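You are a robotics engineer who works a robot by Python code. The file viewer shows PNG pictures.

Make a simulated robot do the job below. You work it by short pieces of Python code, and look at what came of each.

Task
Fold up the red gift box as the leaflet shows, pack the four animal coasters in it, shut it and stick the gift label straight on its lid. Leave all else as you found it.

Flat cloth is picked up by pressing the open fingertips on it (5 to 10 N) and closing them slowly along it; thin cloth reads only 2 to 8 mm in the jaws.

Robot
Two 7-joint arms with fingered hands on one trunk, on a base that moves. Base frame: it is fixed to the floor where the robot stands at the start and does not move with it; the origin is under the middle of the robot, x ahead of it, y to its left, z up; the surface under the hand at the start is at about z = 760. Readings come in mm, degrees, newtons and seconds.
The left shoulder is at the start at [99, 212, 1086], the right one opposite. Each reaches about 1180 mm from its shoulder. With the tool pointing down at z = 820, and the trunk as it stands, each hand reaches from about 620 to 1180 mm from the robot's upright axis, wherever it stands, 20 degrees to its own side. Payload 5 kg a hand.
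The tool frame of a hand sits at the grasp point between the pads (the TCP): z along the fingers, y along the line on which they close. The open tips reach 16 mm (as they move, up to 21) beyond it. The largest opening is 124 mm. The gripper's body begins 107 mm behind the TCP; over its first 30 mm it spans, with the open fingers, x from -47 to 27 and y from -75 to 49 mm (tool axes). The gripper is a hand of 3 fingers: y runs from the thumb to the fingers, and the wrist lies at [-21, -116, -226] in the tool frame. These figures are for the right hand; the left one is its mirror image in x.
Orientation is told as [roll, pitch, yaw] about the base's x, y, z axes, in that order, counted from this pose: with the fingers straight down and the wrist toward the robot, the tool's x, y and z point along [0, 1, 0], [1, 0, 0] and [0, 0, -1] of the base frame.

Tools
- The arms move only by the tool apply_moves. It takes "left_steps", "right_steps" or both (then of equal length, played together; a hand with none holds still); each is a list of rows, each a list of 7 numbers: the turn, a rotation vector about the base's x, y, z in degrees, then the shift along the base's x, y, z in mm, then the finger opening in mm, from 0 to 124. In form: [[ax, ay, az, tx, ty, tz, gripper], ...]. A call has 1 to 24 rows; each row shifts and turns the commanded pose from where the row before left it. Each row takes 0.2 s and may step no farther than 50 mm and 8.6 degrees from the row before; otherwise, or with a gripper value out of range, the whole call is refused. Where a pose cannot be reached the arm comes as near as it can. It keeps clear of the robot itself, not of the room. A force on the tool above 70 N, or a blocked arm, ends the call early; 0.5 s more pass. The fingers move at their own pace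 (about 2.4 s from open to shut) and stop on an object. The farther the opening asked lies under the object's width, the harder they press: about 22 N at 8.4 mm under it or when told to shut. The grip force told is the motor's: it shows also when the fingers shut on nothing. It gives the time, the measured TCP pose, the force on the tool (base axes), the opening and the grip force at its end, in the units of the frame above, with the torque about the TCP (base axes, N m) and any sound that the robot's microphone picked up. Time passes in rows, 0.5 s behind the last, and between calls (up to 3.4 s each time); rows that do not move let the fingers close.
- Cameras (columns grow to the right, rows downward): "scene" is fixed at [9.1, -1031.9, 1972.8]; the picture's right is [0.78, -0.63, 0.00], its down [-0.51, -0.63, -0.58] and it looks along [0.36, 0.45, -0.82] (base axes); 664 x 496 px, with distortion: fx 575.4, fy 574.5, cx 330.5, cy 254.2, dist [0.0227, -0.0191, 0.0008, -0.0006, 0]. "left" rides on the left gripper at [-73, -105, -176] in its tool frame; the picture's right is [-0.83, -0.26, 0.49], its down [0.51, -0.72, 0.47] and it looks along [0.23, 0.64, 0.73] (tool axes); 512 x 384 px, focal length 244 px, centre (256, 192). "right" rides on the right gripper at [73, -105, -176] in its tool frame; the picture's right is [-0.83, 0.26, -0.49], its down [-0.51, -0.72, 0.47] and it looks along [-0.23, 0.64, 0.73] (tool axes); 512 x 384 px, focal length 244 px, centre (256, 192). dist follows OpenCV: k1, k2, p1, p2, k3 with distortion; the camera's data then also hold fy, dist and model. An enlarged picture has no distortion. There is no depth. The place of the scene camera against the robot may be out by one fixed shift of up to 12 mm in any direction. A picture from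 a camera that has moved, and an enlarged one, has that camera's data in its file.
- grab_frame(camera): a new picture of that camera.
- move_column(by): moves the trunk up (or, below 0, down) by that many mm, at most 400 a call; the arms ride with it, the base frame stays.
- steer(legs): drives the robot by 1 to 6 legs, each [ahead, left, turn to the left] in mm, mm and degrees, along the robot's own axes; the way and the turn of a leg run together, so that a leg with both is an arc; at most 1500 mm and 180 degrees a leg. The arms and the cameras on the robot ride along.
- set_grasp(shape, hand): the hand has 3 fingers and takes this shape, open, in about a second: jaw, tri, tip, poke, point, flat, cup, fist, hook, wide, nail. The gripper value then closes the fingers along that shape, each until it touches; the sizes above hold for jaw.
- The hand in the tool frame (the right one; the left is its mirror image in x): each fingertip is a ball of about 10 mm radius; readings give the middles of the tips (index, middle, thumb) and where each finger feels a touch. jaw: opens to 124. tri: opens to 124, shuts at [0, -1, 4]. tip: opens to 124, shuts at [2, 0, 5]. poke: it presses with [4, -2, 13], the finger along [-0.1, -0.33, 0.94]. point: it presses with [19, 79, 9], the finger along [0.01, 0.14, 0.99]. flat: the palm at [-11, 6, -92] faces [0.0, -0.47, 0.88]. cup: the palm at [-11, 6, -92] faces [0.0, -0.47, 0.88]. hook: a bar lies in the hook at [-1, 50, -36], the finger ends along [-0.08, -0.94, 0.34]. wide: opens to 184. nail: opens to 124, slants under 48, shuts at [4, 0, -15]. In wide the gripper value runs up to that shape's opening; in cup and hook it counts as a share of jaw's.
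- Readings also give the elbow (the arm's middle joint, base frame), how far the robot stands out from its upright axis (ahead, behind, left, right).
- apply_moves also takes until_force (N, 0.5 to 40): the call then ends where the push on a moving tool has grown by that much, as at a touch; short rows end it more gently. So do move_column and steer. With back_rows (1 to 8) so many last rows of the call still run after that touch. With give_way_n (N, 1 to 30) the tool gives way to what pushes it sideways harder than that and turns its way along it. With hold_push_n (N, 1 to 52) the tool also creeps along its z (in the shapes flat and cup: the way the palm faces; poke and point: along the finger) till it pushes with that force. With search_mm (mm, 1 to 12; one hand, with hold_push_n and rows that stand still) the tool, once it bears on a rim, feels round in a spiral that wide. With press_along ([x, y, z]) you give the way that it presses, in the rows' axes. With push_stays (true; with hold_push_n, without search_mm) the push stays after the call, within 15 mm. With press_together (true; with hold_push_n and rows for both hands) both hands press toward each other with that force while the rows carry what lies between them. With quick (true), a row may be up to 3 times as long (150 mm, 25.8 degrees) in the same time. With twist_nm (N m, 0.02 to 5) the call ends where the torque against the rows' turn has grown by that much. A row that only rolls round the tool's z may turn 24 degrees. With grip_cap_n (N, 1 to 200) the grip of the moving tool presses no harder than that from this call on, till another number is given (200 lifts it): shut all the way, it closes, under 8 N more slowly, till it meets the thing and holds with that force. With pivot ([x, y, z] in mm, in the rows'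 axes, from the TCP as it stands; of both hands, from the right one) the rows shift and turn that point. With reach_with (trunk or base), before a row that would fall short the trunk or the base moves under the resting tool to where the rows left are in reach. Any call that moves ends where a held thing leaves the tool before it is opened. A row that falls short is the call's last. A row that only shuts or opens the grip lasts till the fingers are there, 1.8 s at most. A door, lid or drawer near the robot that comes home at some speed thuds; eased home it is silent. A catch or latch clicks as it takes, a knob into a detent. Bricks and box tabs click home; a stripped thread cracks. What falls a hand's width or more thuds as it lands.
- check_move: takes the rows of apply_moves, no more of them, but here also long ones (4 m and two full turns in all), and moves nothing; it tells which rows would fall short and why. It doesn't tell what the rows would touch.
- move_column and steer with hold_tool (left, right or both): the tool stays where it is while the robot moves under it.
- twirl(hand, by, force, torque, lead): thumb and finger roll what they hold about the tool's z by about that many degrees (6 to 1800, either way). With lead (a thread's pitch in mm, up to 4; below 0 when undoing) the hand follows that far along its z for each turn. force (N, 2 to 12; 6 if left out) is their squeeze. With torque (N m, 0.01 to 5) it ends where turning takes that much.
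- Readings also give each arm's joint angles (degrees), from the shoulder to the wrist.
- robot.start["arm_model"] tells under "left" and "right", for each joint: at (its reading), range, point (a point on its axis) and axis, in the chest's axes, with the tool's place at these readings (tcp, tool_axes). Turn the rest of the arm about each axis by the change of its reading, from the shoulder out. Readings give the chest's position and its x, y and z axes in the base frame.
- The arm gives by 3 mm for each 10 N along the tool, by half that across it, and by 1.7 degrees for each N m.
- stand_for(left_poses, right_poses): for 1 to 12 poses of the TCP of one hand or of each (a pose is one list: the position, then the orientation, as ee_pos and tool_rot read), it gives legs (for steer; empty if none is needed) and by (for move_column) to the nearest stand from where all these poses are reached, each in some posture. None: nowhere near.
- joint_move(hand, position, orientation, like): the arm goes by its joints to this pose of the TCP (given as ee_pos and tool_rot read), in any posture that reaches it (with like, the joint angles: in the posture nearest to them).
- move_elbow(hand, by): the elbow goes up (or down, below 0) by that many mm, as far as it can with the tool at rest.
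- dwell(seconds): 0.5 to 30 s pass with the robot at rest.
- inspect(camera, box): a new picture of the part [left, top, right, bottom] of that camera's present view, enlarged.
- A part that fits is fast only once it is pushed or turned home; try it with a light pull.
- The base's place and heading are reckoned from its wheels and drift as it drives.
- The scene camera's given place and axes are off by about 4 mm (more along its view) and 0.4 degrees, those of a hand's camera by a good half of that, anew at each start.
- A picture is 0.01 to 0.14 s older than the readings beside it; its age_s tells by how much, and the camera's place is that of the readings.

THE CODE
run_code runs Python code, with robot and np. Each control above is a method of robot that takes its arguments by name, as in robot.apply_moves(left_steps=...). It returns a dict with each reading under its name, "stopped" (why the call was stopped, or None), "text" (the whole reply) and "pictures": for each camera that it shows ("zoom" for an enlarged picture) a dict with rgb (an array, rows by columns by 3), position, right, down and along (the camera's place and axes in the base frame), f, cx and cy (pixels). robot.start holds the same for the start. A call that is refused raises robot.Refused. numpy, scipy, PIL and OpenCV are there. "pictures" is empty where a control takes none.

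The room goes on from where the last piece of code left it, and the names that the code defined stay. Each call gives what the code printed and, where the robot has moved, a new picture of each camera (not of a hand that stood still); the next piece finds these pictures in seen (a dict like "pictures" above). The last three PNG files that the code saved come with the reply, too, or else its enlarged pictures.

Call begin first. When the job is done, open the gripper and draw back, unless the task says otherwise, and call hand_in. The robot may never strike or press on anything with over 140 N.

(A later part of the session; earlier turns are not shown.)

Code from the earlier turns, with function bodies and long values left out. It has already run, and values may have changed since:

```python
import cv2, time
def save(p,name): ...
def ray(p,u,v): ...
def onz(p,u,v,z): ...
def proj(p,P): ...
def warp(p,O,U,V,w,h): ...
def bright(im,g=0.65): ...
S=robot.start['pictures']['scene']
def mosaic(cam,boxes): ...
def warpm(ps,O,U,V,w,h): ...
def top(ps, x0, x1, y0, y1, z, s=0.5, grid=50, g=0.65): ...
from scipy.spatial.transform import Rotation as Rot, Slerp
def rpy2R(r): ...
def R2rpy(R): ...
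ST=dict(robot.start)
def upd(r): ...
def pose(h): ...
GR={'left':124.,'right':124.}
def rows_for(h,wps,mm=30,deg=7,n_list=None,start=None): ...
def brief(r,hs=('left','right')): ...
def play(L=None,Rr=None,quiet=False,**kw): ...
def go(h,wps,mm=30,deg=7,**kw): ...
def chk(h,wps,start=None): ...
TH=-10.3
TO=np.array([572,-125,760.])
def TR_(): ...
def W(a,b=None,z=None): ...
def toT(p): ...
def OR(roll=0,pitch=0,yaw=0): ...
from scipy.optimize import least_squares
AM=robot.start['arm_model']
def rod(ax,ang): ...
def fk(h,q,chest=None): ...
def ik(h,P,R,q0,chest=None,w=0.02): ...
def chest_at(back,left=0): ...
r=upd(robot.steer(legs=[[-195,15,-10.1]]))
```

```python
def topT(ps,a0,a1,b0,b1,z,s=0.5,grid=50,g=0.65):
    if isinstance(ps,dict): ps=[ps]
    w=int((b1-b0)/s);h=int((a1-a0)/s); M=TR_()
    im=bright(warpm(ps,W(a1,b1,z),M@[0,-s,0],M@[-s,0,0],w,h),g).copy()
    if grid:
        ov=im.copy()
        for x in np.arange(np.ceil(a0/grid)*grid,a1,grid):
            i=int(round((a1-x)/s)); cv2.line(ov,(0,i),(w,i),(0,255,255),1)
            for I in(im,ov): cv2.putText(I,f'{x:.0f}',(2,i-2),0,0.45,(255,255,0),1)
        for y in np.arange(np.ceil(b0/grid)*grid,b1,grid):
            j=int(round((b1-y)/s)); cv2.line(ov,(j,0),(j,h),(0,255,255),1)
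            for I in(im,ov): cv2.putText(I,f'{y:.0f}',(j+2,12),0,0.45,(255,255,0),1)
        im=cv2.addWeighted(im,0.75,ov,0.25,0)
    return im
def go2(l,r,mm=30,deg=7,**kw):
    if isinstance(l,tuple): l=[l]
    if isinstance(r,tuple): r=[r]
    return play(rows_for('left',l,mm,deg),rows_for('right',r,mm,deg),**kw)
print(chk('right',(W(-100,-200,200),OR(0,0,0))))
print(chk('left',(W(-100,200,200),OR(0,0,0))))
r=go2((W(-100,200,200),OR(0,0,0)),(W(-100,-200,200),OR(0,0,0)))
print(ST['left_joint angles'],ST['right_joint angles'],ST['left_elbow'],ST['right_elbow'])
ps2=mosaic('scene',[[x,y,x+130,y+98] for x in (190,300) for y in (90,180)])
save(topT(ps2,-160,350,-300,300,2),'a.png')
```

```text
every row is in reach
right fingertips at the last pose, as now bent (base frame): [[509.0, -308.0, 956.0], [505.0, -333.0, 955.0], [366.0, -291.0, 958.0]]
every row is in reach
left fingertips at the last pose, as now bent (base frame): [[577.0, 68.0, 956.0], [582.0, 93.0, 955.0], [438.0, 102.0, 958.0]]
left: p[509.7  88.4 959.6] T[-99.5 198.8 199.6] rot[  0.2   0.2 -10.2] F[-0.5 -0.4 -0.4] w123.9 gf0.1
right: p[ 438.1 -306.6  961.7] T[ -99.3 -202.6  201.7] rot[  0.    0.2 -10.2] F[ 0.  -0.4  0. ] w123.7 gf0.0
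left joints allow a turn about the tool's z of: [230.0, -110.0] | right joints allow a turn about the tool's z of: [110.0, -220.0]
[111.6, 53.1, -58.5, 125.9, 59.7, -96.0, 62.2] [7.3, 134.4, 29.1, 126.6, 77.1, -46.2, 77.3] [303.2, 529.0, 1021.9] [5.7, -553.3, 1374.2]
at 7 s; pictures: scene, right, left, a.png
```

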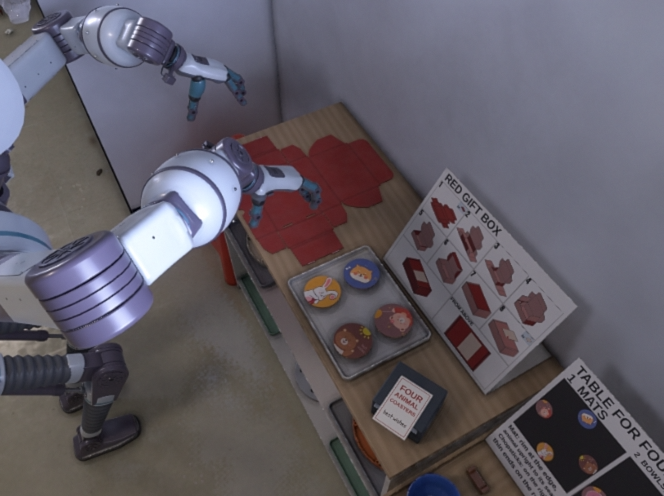

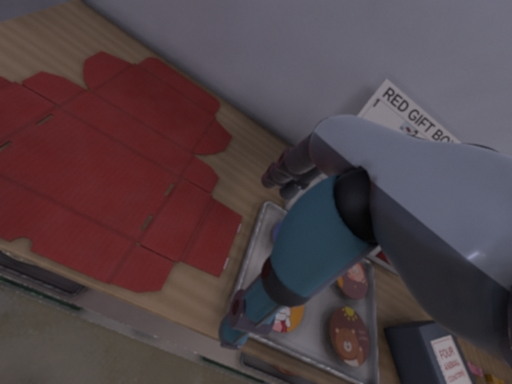

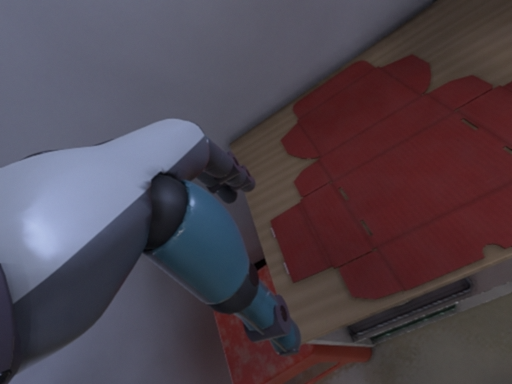

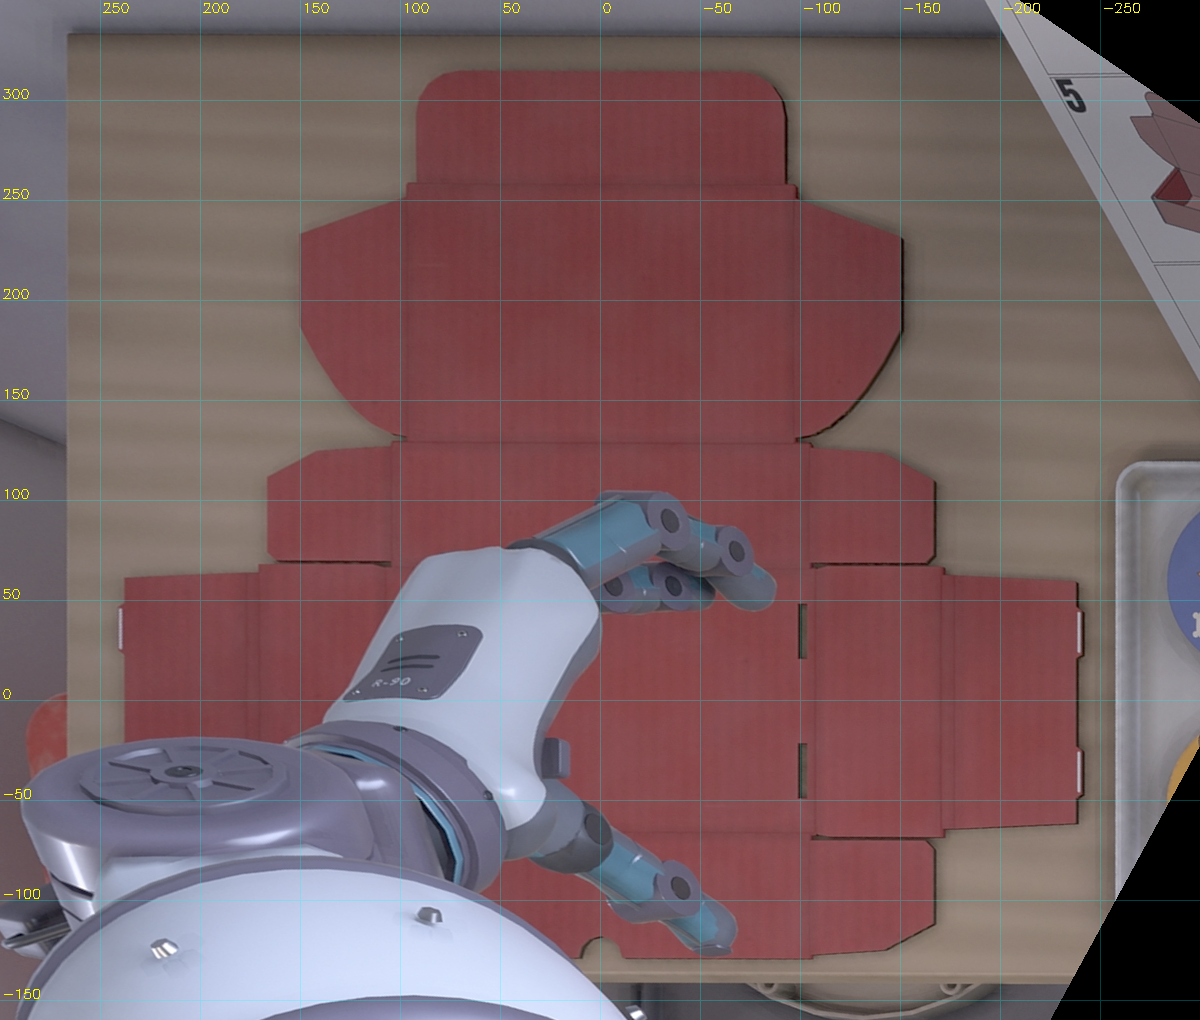

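```python
def tiles(cam,box,nx=2,ny=2):
    l,t,r,b=box; w=(r-l)/nx; h=(b-t)/ny
    Wd,Hd=(664,496) if cam=='scene' else (512,384)
    return mosaic(cam,[[max(0,l+i*w-4),max(0,t+j*h-4),min(Wd,l+(i+1)*w+4),min(Hd,t+(j+1)*h+4)] for i in range(nx) for j in range(ny)])
pr=tiles('right',[0,40,260,310]); pl=tiles('left',[255,40,512,310])
save(topT(pr,-160,350,-300,300,2),'a.png');save(topT(pl,-160,350,-300,300,2),'b.png')
```

```text
at 7 s; pictures: a.png, b.png
```

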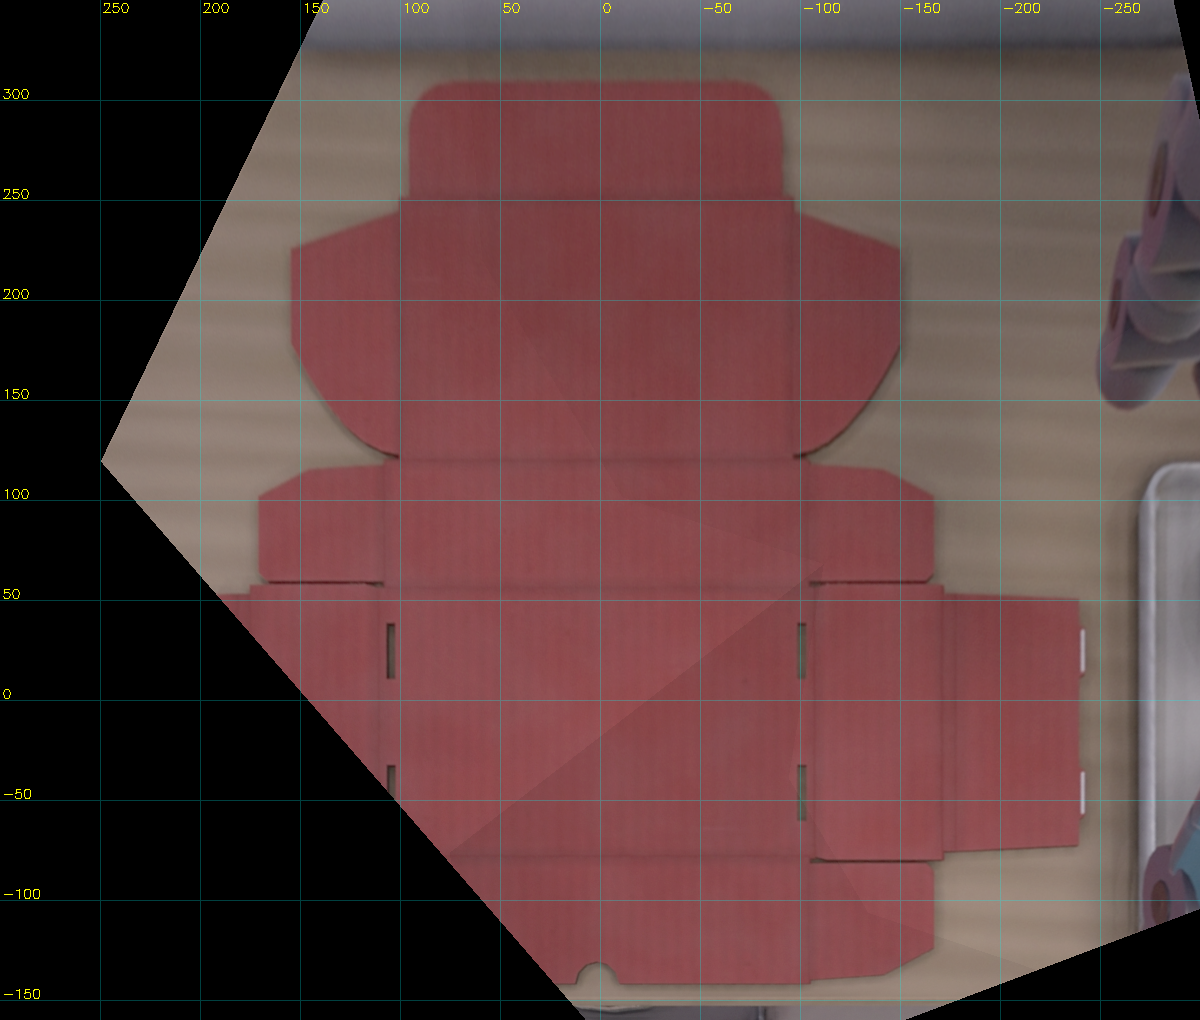

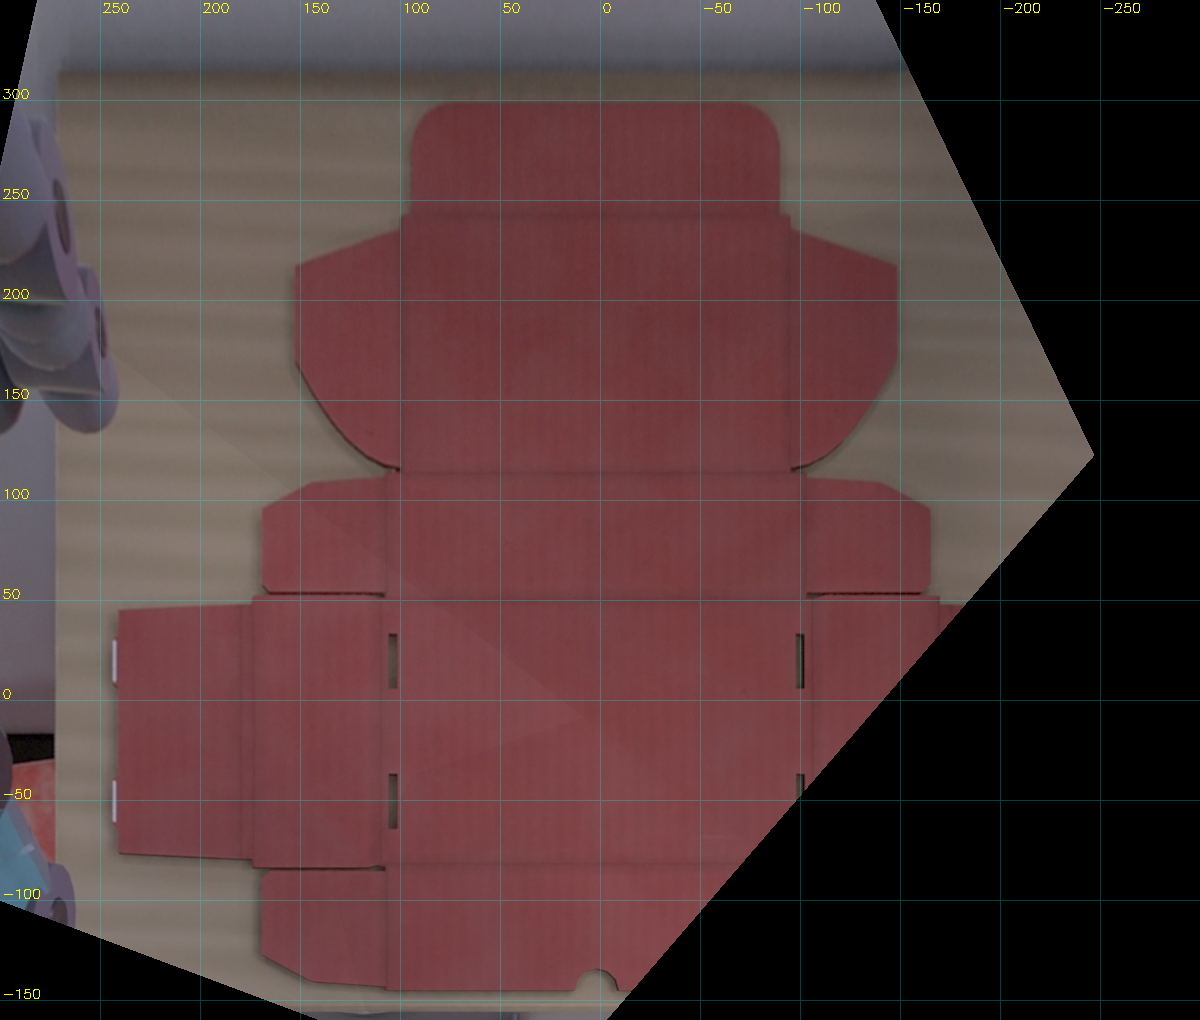

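```python
def zoomat(cam,P,half=45,g=0.65,p=None):
    p=p or (S if cam=='scene' else robot.grab_frame(camera=cam)['pictures'][cam])
    u,v=proj(p,P); Wd,Hd=(664,496) if cam=='scene' else (512,384)
    hw=half*4/3
    u=np.clip(u,hw,Wd-hw); v=np.clip(v,half,Hd-half)
    return robot.inspect(camera=cam,box=[int(u-hw),int(v-half),int(u+hw),int(v+half)])['pictures']['zoom']
def grid(ims,n=2):
    ims=[bright(i['rgb']) if isinstance(i,dict) else i for i in ims]
    h=max(i.shape[0] for i in ims);w=max(i.shape[1] for i in ims)
    out=np.zeros((h*int(np.ceil(len(ims)/n)),w*n,3),np.uint8)
    for k,i in enumerate(ims): out[(k//n)*h:(k//n)*h+i.shape[0],(k%n)*w:(k%n)*w+i.shape[1]]=i
    return out
ims=[]
for sh,gs in(('poke',[None]),('point',[None]),('nail',[48,25,0]),('tip',[0])):
    r=upd(robot.set_grasp(shape=sh,hand='left'))
    for g in gs:
        if g is not None: r=play([[0,0,0,0,0,0,g]]*6,quiet=True)
        print(sh,g,r['left_fingertips'],r['left_gripper_width'])
        ims.append(zoomat('scene',pose('left')[0]+[0,0,50],42))
save(grid(ims,2),'a.png')
```

```text
poke None [[-4.3, -3.1, 2.7], [13.9, -4.4, -50.7], [-22.3, 5.2, -42.6]] 0.0
point None [[-18.7, 79.6, -1.3], [14.1, -10.3, -62.6], [-23.6, 41.2, -34.4]] 0.0
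nail 48 [[-2.3, 34.3, -14.6], [13.2, -4.7, -56.6], [-3.3, -34.5, -16.4]] 48.5
nail 25 [[-4.7, 21.5, -14.9], [12.4, -4.3, -57.0], [-2.8, -24.3, -17.3]] 25.7
nail 0 [[-7.7, 3.9, -14.7], [12.3, -5.0, -69.1], [-3.2, -8.9, -17.0]] 0.0
tip 0 [[-6.0, 5.4, 5.1], [12.6, -3.8, -66.7], [1.5, -9.1, 3.2]] 0.0
at 26 s; pictures: scene, left, a.png
```

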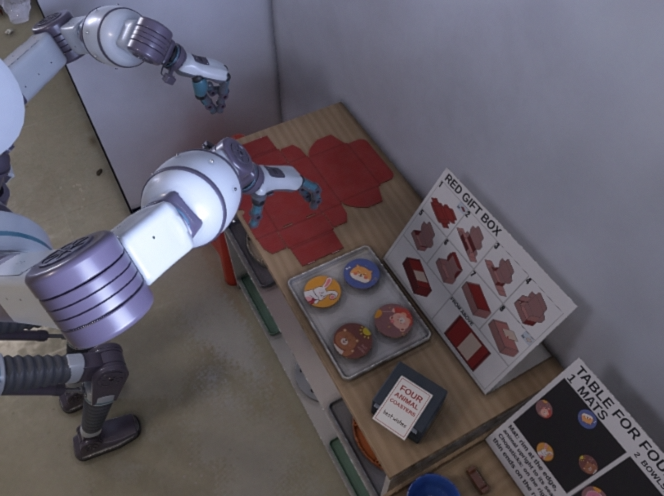

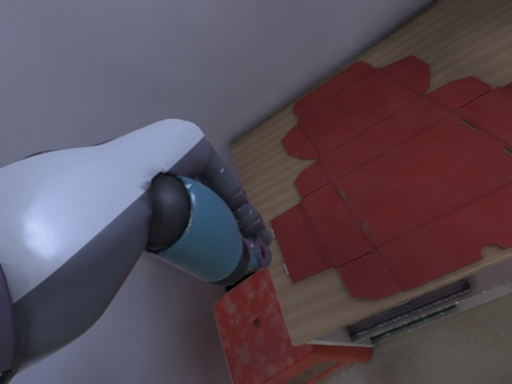

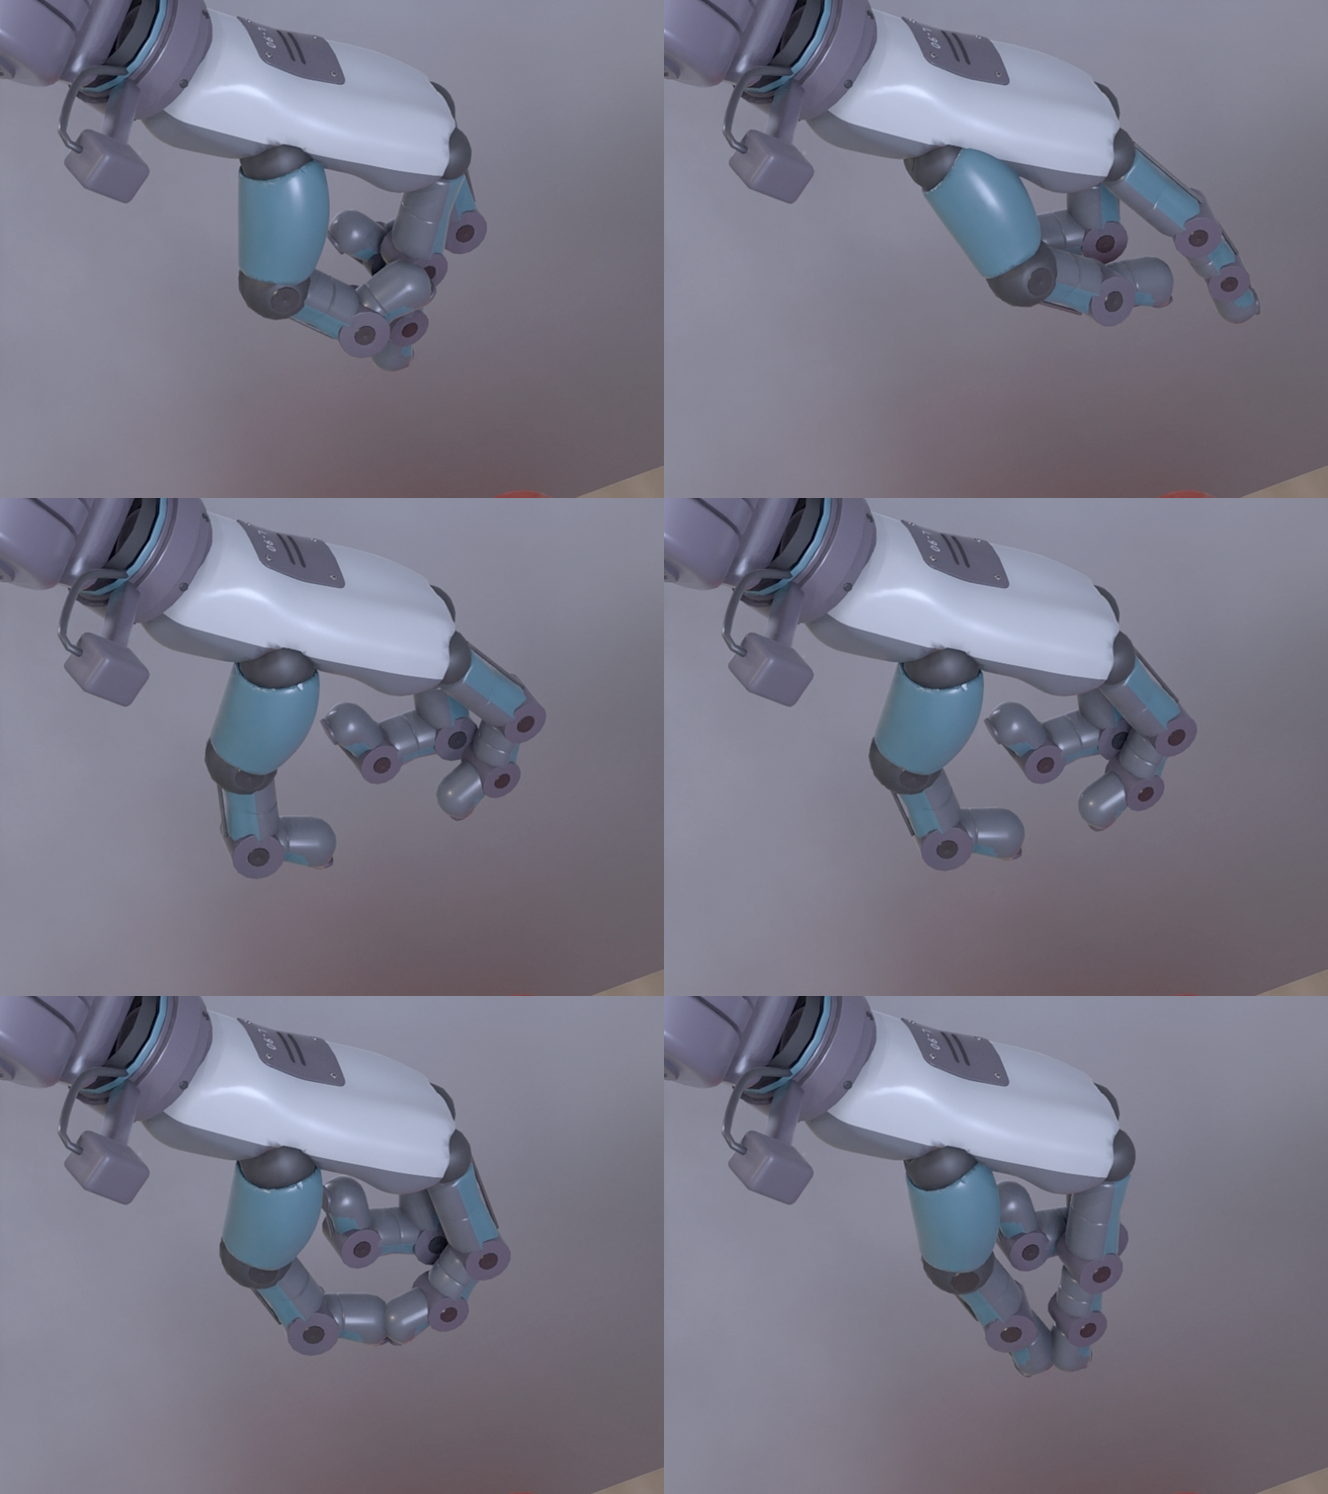

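```python
off=TR_()@np.array([-13,2,0.]); TO=TO+off
SOFF=off.copy()
def fixS(p):
    p=dict(p); p['position']=np.array(p['position'])+SOFF; return p
S0=S; S=fixS(S0)
def mosaic(cam,boxes):
    o=[robot.inspect(camera=cam,box=list(map(int,b)))['pictures']['zoom'] for b in boxes]
    return [fixS(p) for p in o] if cam=='scene' else o
_z=zoomat
def zoomat(cam,P,half=45,p=None):
    z=_z(cam,P,half,p=p); return fixS(z) if cam=='scene' else z
def tipsW(h):
    p,R=pose(h); return np.array([p+R@np.array(t) for t in ST[h+'_fingertips']])
def mark(p,Ps,col=(0,255,0),r=3,im=None):
    im=bright(p['rgb']).copy() if im is None else im
    for P in Ps:
        u,v=proj(p,P); cv2.circle(im,(int(round(u)),int(round(v))),r,col,1)
    return im
ims=[]
for sh,gs in(('flat',[None,124,60]),('cup',[124]),('hook',[124]),('wide',[184])):
    r=upd(robot.set_grasp(shape=sh,hand='left'))
    for g in gs:
        if g is not None: r=play([[0,0,0,0,0,0,g]]*6,quiet=True)
        print(sh,g,r['left_fingertips'],r['left_gripper_width'])
        z=zoomat('scene',pose('left')[0]+[20,0,50],46)
        ims.append(mark(z,tipsW('left')))
save(grid(ims,2),'a.png')
```

```text
flat None [[-14.7, 115.9, -26.6], [15.6, 126.9, -20.4], [-56.3, 65.6, -55.8]] 118.8
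flat 124 [[-15.5, 117.5, -30.7], [14.6, 131.0, -23.9], [-51.9, 69.0, -57.7]] 118.8
flat 60 [[-15.5, 117.5, -30.7], [14.6, 131.0, -23.9], [-50.9, 69.8, -57.5]] 118.8
cup 124 [[-24.5, 123.0, -35.0], [13.6, 136.0, -28.6], [-68.4, 49.0, -43.8]] 59.8
hook 124 [[-12.3, 42.2, -20.2], [15.0, 46.3, -13.1], [-61.7, 60.3, -51.7]] 39.8
wide 184 [[-8.1, 101.1, -18.2], [15.1, 102.5, -18.1], [1.0, -103.6, -20.3]] 183.5
at 43 s; pictures: scene, left, a.png
```

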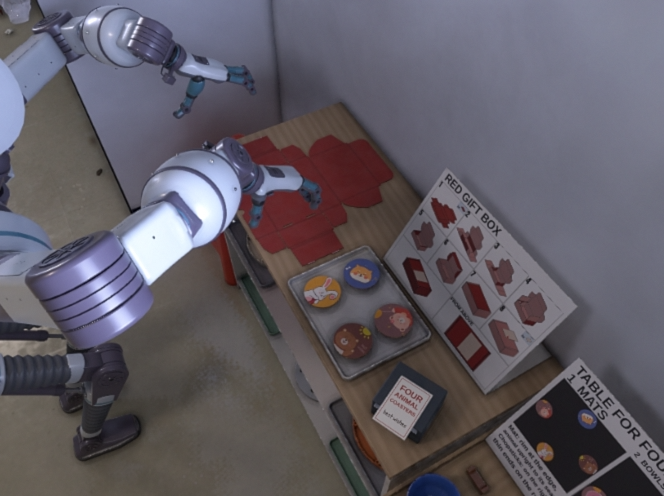

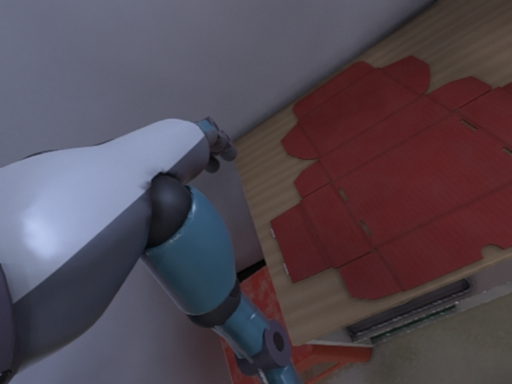

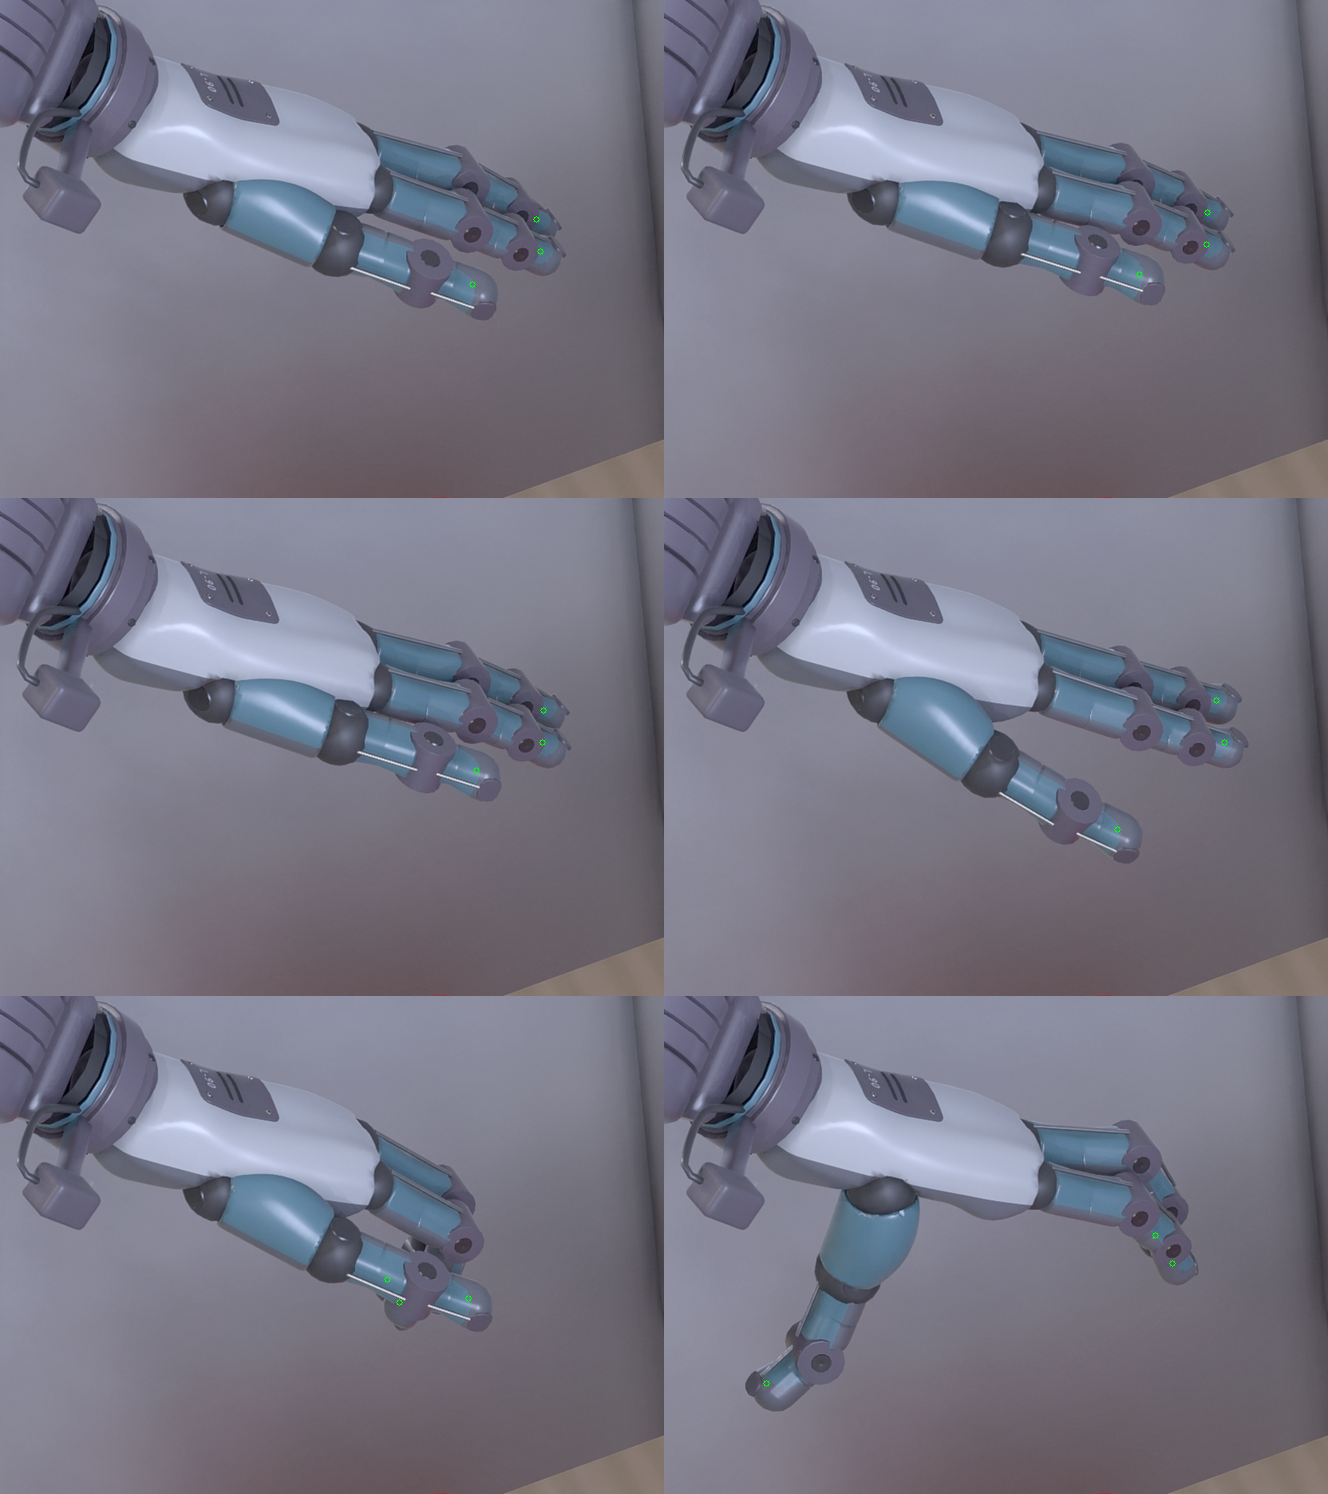

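```python
def shape(h,s,g=None):
    r=upd(robot.set_grasp(shape=s,hand=h)); GR[h]=124.
    if g is not None:
        rows=[[0,0,0,0,0,0,g]]*4
        r=play(rows if h=='left' else None,rows if h=='right' else None,quiet=True)
    print(h,s,ST[h+'_fingertips']); return r
def tip(h,i): return np.array(ST[h+'_fingertips'][i])
def at(h,Pt,R,i=0,t=None):
    t=tip(h,i) if t is None else np.array(t,float)
    return W(Pt)-R@t
def show(h): print(h,'tips T',[toT(x) for x in tipsW(h)],'elbow',toT(ST[h+'_elbow']),'q',ST[h+'_joint angles'])
shape('left','jaw',110)
r=go('right',(W(-250,-260,200),OR(0,0,20)))
RL=OR(0,1.0,-90)
print(chk('left',[(W(10,0,120),RL),(W(10,0,20),RL)]))
r=go('left',[(W(10,0,150),RL),(W(10,0,32),RL)]); show('left')
r=go('left',(W(10,0,5),RL),mm=3,until_force=5); show('left'); print(r['text'])
```

```text
left jaw [[-8.6, 64.8, 4.3], [15.7, 65.5, 5.1], [-0.3, -65.7, 3.6]]
right: p[ 269.1 -329.7  958.6] T[-248.4 -257.6  198.6] rot[0.3 0.4 9.8] F[0.7 0.  0.1] w123.7 gf0.0
right joints allow a turn about the tool's z of: [0.0, -220.0]
every row is in reach
left fingertips at the last pose, as now bent (base frame): [[547.0, -184.0, 774.0], [571.0, -188.0, 774.0], [578.0, -57.0, 778.0]]
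left: p[ 566.4 -121.6  791.3] T[ 6.9  0.3 31.3] rot[ -0.1   0.6 -99.9] F[ 0.1  0.8 -0.7] w110.2 gf0.0
left joints allow a turn about the tool's z of: [140.0, -190.0]
left tips T [array([ -1.3, -64.5,  26.3]), array([ 23. , -65. ,  25.5]), array([ 6.1, 66.1, 28.4])] elbow [-268.8  429.7  167.5] q [103.3, 28.6, -63.8, 87.8, 91.3, -74.4, -38.6]
left: p[ 568.6 -123.1  779.9] T[ 9.3 -0.7 19.9] rot[   0.2    0.9 -100.5] F[0.2 0.4 1.4] w109.6 gf0.0
STOPPED stopped in row 7 (left hand): the force on the tool changed by as much as was asked; the commanded pose now lies on the row's line, as far along as the tool got left joints allow a turn about the tool's z of: [140.0, -200.0] | stopped in row 7 (left hand): the force on the tool changed by as much as was asked; the commanded pose now lies on the row's line, as far along as the tool got | left_touch: [-, [10.1, 65.3, 15.5], -]
left tips T [array([  0.5, -65.4,  14.6]), array([ 25.3, -64.9,  14.4]), array([ 9.3, 65. , 17.3])] elbow [-269.9  426.2  169.5] q [102.6, 28.2, -63.9, 87.1, 90.7, -74.1, -39.9]
clock: 52.6
left_ee_pos: [568.6, -123.1, 779.9]
left_tool_rot: [0.2, 0.9, -100.5]
left_force: [0.2, 0.4, 1.4]
left_torque: [-0.11, -0.03, -0.03]
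left_gripper_width: 109.6
left_finger_force: 0.0
left_shape: jaw
left_fingertips: [[-8.6, 64.8, 4.3], [16.2, 64.2, 4.5], [-0.3, -65.7, 3.6]]
left_touch: [-, [10.1, 65.3, 15.5], -]
left_joint angles: [102.6, 28.2, -63.9, 87.1, 90.7, -74.1, -39.9]
left_elbow: [370.2, 346.9, 929.5]
right_ee_pos: [267.3, -330.9, 958.1]
right_tool_rot: [0.4, 0.4, 9.8]
right_force: [0.0, -0.3, 0.7]
right_torque: [0.02, -0.02, 0.02]
right_gripper_width: 123.7
right_finger_force: 0.0
right_shape: jaw
right_fingertips: [[9.8, 70.8, 4.4], [-16.2, 71.8, 5.0], [-0.2, -71.4, 1.7]]
right_joint angles: [38.9, 106.2, 8.1, 143.7, 84.3, -54.0, 43.3]
right_elbow: [-182.5, -650.6, 1226.9]
left joints allow a turn about the tool's z of: [140.0, -200.0]
trunk travel left (down, up): [-274.0, 289.0]
robot x, y, heading: [-194.1, 32.4, -9.7]
stands out: [862.0, 297.0, 504.0, 761.0]
chest position: [-114.0, 16.6, 1098.0]
chest axes: [[0.7957, -0.1358, -0.5902], [0.1682, 0.9858, 0.0], [0.5818, -0.0992, 0.8072]]
stopped in row 7 (left hand): the force on the tool changed by as much as was asked; the commanded pose now lies on the row's line, as far along as the tool got
at 53 s; pictures: scene, right, left
```

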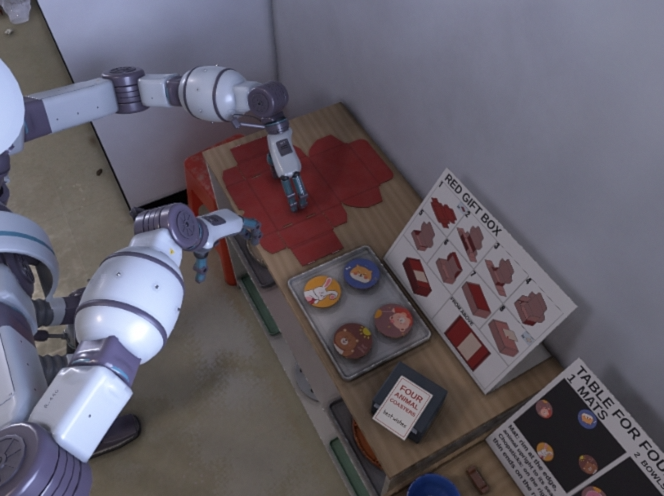

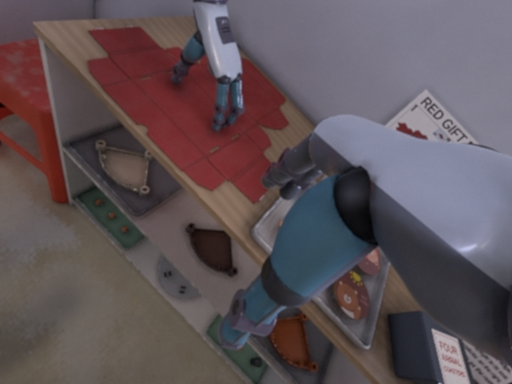

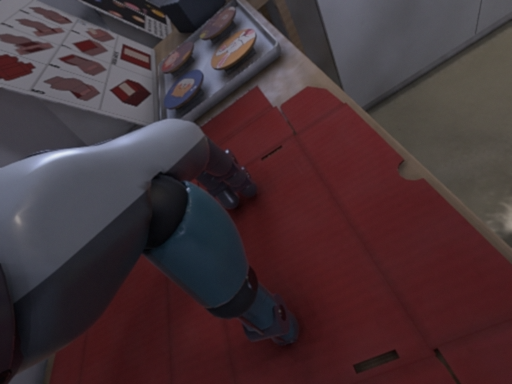

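```python
def brief(r,hs=('left','right')):
    s=''
    for h in hs:
        if h+'_ee_pos' in r:
            rr=R2rpy(TR_().T@rpy2R(r[h+'_tool_rot']))
            s+=f"{h}: T{toT(r[h+'_ee_pos'])} rotT{rr} F_T{np.array(r[h+'_force'])@TR_()} w{r[h+'_gripper_width']} gf{r[h+'_finger_force']} tips{[toT(x).round(1).tolist() for x in tipsW(h)]} touch{r.get(h+'_touch')}\n"
    extra=[l[:200] for l in r['text'].split('\n') if not any(l.startswith(k) for k in ('left_','right_','clock','trunk travel','robot x','stands out','chest ','left joints allow','right joints allow'))]
    print(s+' | '.join(extra))
def one(h,rows,**kw): return play(rows if h=='left' else None,rows if h=='right' else None,**kw)
def still(h,n=3,g=None,**kw): return one(h,[[0,0,0,0,0,0,GR[h] if g is None else g]]*n,**kw)
def rel(h,d,n=None,mm=10,g=None,**kw):
    d=TR_()@np.array(d,float); n=n or max(1,int(np.ceil(np.linalg.norm(d)/mm)))
    return one(h,[[0,0,0,*(d/n),GR[h] if g is None else g]]*n,**kw)
DOWN=[0,0,-1]
r=go('left',(None,OR(0,0,-90)))
r=still('left',5,hold_push_n=8,press_along=DOWN)
r=rel('left',[-42,0,0],mm=4,hold_push_n=8,press_along=DOWN,push_stays=True)
ps2=tiles('scene',[190,100,410,280])
save(topT(ps2,-200,350,-300,300,3),'a.png')
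```

```text
left: T[ 7.5 -1.  19.4] rotT[ -0.3  -0.1 -89.8] F_T[ 0.2 -0.7  1.3] w111.3 gf0.0 tips[[-0.9, -65.8, 15.3], [22.4, -65.5, 14.5], [7.0, 64.7, 15.7]] touch[None, [12.9, 66.9, 16.6], None]

left: T[ 8.4 -1.2 18.1] rotT[  0.1  -0.8 -89.7] F_T[-1.2  1.   7.9] w110.2 gf0.1 tips[[0.1, -66.1, 14.7], [23.5, -65.1, 14.3], [7.7, 64.4, 13.6]] touch[None, [12.5, 66.1, 16.5], None]

left: T[-34.   -1.4  18.5] rotT[  0.2  -0.5 -89.5] F_T[1.9 0.8 9.4] w111.2 gf4.6 tips[[-40.9, -59.7, 12.6], [-16.6, -65.3, 14.1], [-33.3, 58.0, 13.2]] touch[None, [10.6, 66.1, 15.8], [-0.3, -61.2, 14.5]]
at 57 s; pictures: scene, left, a.png
```

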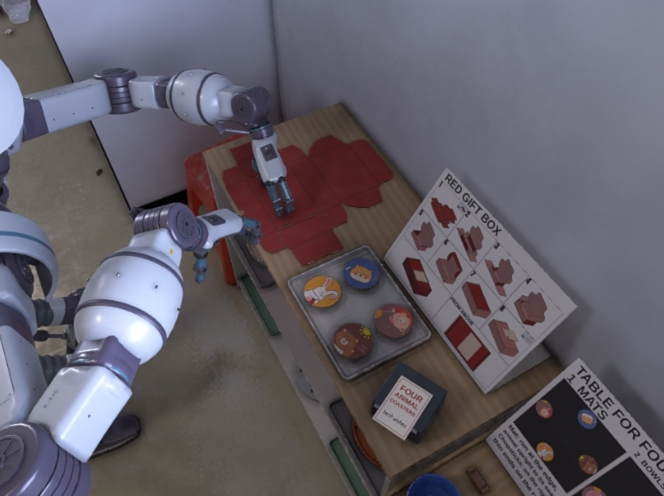

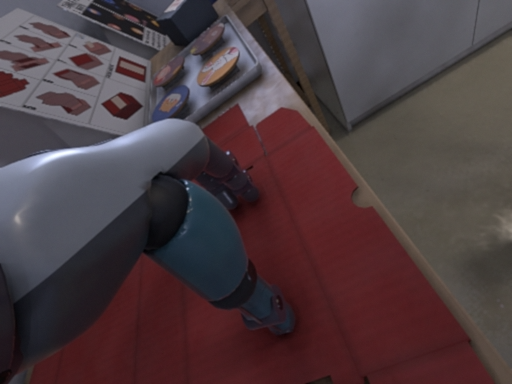

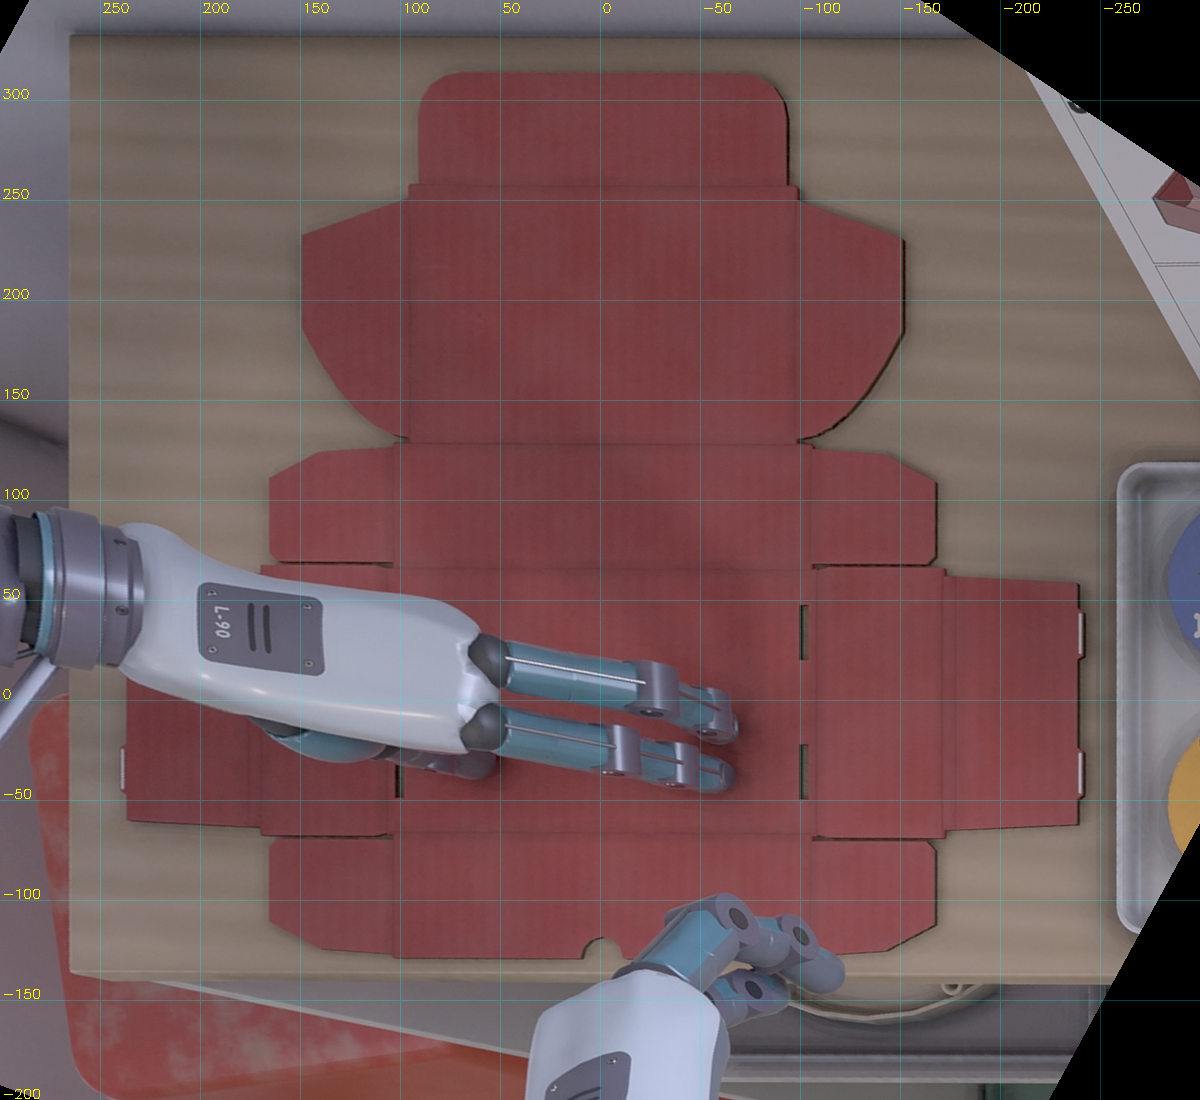

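```python
r=rel('left',[0,0,40],mm=15,quiet=True)
shape('left','point'); GR['left']=0
r=still('left',4)
print(ST['left_fingertips'])
RL=OR(0,-5,-90)
r=go('left',[(at('left',[30,0,45],RL),RL),(at('left',[30,0,20],RL),RL)])
r=rel('left',[0,0,-14],mm=2,until_force=3)
r=still('left',5,hold_push_n=7,press_along=DOWN)
r=rel('left',[-42,0,0],mm=4,hold_push_n=7,press_along=DOWN,push_stays=True)
ps2=tiles('scene',[190,100,410,280])
save(topT(ps2,-200,350,-300,300,3,s=0.7),'a.png')
```

```text
left: T[-34.4  -0.9  26.2] rotT[ -0.2   0.1 -89.8] F_T[-0.6 -0.3  0. ] w110.1 gf0.0 tips[[-42.1, -64.6, 20.9], [-17.6, -66.3, 21.5], [-34.9, 65.3, 22.1]] touchNone
stopped in row 3 (left hand): the held thing left the tool; the commanded pose is now the measured one
left point [[-18.8, 82.1, -2.4], [14.3, -9.1, -63.7], [-23.9, 39.8, -30.9]]
left: T[-34.7  -1.1  26.3] rotT[ -0.2   0.1 -89.8] F_T[ 0.   0.  -0.3] w0.1 gf0.1 tips[[-54.3, -79.6, 26.0], [-20.1, 7.0, 96.5], [-57.0, -38.4, 58.6]] touchNone

[[-19.8, 78.4, 0.2], [14.4, -8.2, -70.2], [-22.5, 37.1, -32.3]]
left: T[49.5 78.9 14.7] rotT[ -0.2  -4.9 -89.9] F_T[-0.4  0.3  0. ] w0.1 gf0.1 tips[[29.9, 0.8, 21.3], [64.1, 93.1, 83.9], [27.2, 44.7, 50.1]] touchNone

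left: T[50.  78.2  3.6] rotT[ -0.2  -5.  -89.9] F_T[-0.4 -0.6  1.7] w118.9 gf0.1 tips[[31.5, -0.0, 11.4], [64.6, 92.5, 72.8], [27.6, 44.0, 39.1]] touch[[-18.6, 77.3, 8.2], None, None]
stopped in row 7 (left hand): the force on the tool changed by as much as was asked; the commanded pose now lies on the row's line, as far along as the tool got
left: T[49.2 78.8  1.9] rotT[  0.   -6.  -89.8] F_T[-0.5  1.1  6.6] w0.0 gf0.0 tips[[30.5, 1.1, 10.5], [63.6, 94.3, 70.9], [26.9, 45.2, 37.9]] touch[[-19.0, 78.0, 6.8], None, None]

left: T[ 7.7 77.   2.7] rotT[  0.1  -6.1 -89.5] F_T[ 3.1 -0.7  6.5] w0.0 gf0.1 tips[[-10.6, 0.5, 10.8], [21.8, 92.8, 71.7], [-14.6, 43.4, 38.7]] touch[[-19.1, 76.1, 6.9], None, None]
at 68 s; pictures: scene, left, a.png
```

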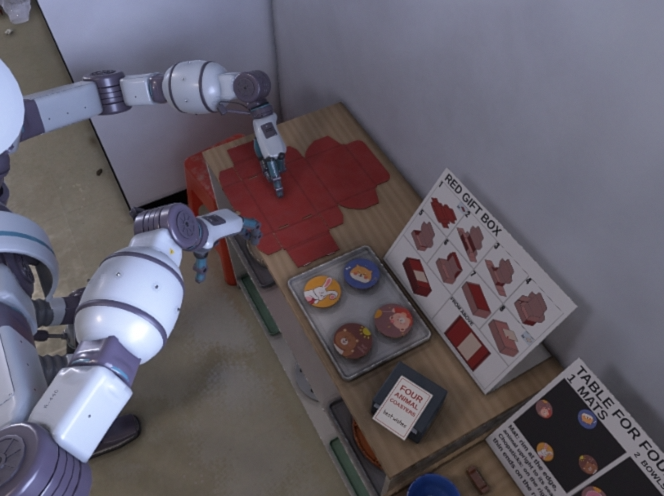

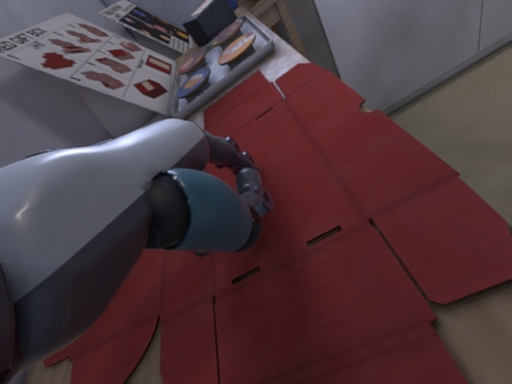

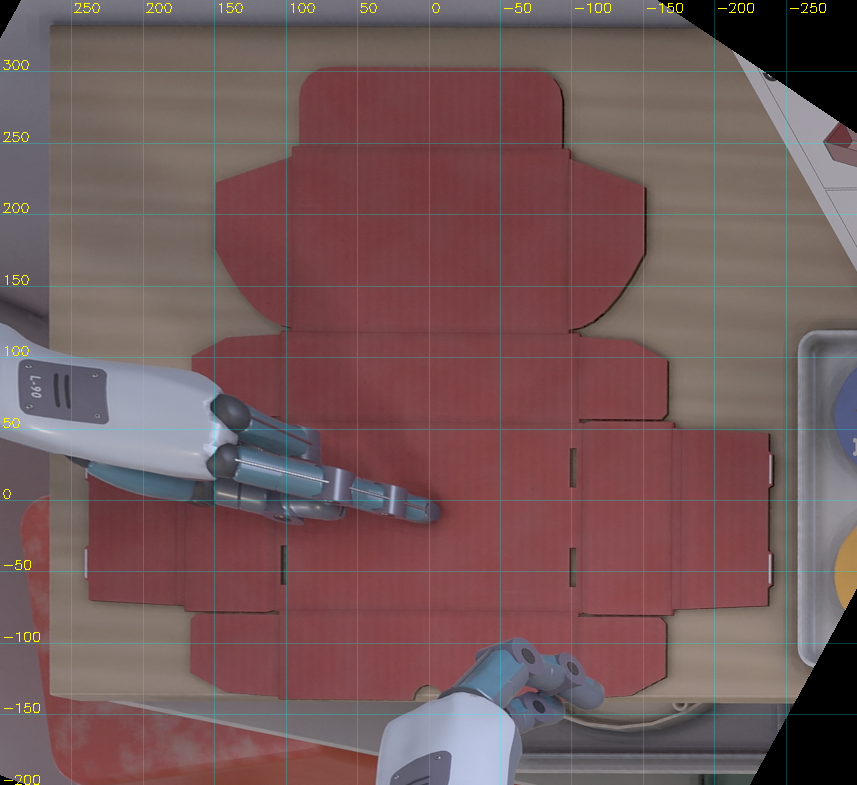

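```python
def lift(h,dz=20,mm=10):
    z0=pose(h)[0][2]
    for i in range(3):
        d=z0+dz-pose(h)[0][2]
        if d<3: break
        r=rel(h,[0,0,d],mm=mm,quiet=True)
        if not r['stopped']: break
lift('left',15)
RL=OR(0,-14,-90)
r=go('left',[(at('left',[15,0,28],RL),RL),(at('left',[15,0,17],RL),RL)],quiet=True)
r=rel('left',[0,0,-12],mm=2,until_force=3)
r=still('left',6,hold_push_n=13,press_along=DOWN)
r=rel('left',[-30,0,0],mm=2,hold_push_n=13,press_along=DOWN,push_stays=True)
ps2=tiles('scene',[190,100,410,280])
save(topT(ps2,-200,350,-300,300,3,s=0.7),'a.png')
```

```text
left: T[35.7 72.7 -8.4] rotT[  0.1 -14.  -89.8] F_T[-0.1 -1.2  0.3] w119.2 gf0.1 tips[[18.1, -3.0, 10.0], [49.9, 97.7, 57.8], [13.3, 44.4, 31.9]] touch[[-18.3, 75.8, 7.7], None, None]
stopped in row 6 (left hand): the force on the tool changed by as much as was asked; the commanded pose now lies on the row's line, as far along as the tool got
left: T[ 35.8  73.1 -12.6] rotT[ -0.3 -15.5 -89.8] F_T[ 0.4  4.9 13.3] w0.1 gf0.1 tips[[17.7, -3.3, 8.8], [50.5, 99.8, 52.8], [13.6, 45.9, 28.6]] touch[[-19.2, 76.4, 5.6], None, None]

left: T[  6.2  72.  -11.4] rotT[ -0.4 -15.8 -89. ] F_T[ 5.4 -0.4 14. ] w118.7 gf0.1 tips[[-11.6, -2.7, 9.1], [20.6, 99.2, 53.8], [-15.6, 44.7, 29.9]] touch[[-19.2, 74.9, 6.6], None, None]
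at 77 s; pictures: scene, left, a.png
```

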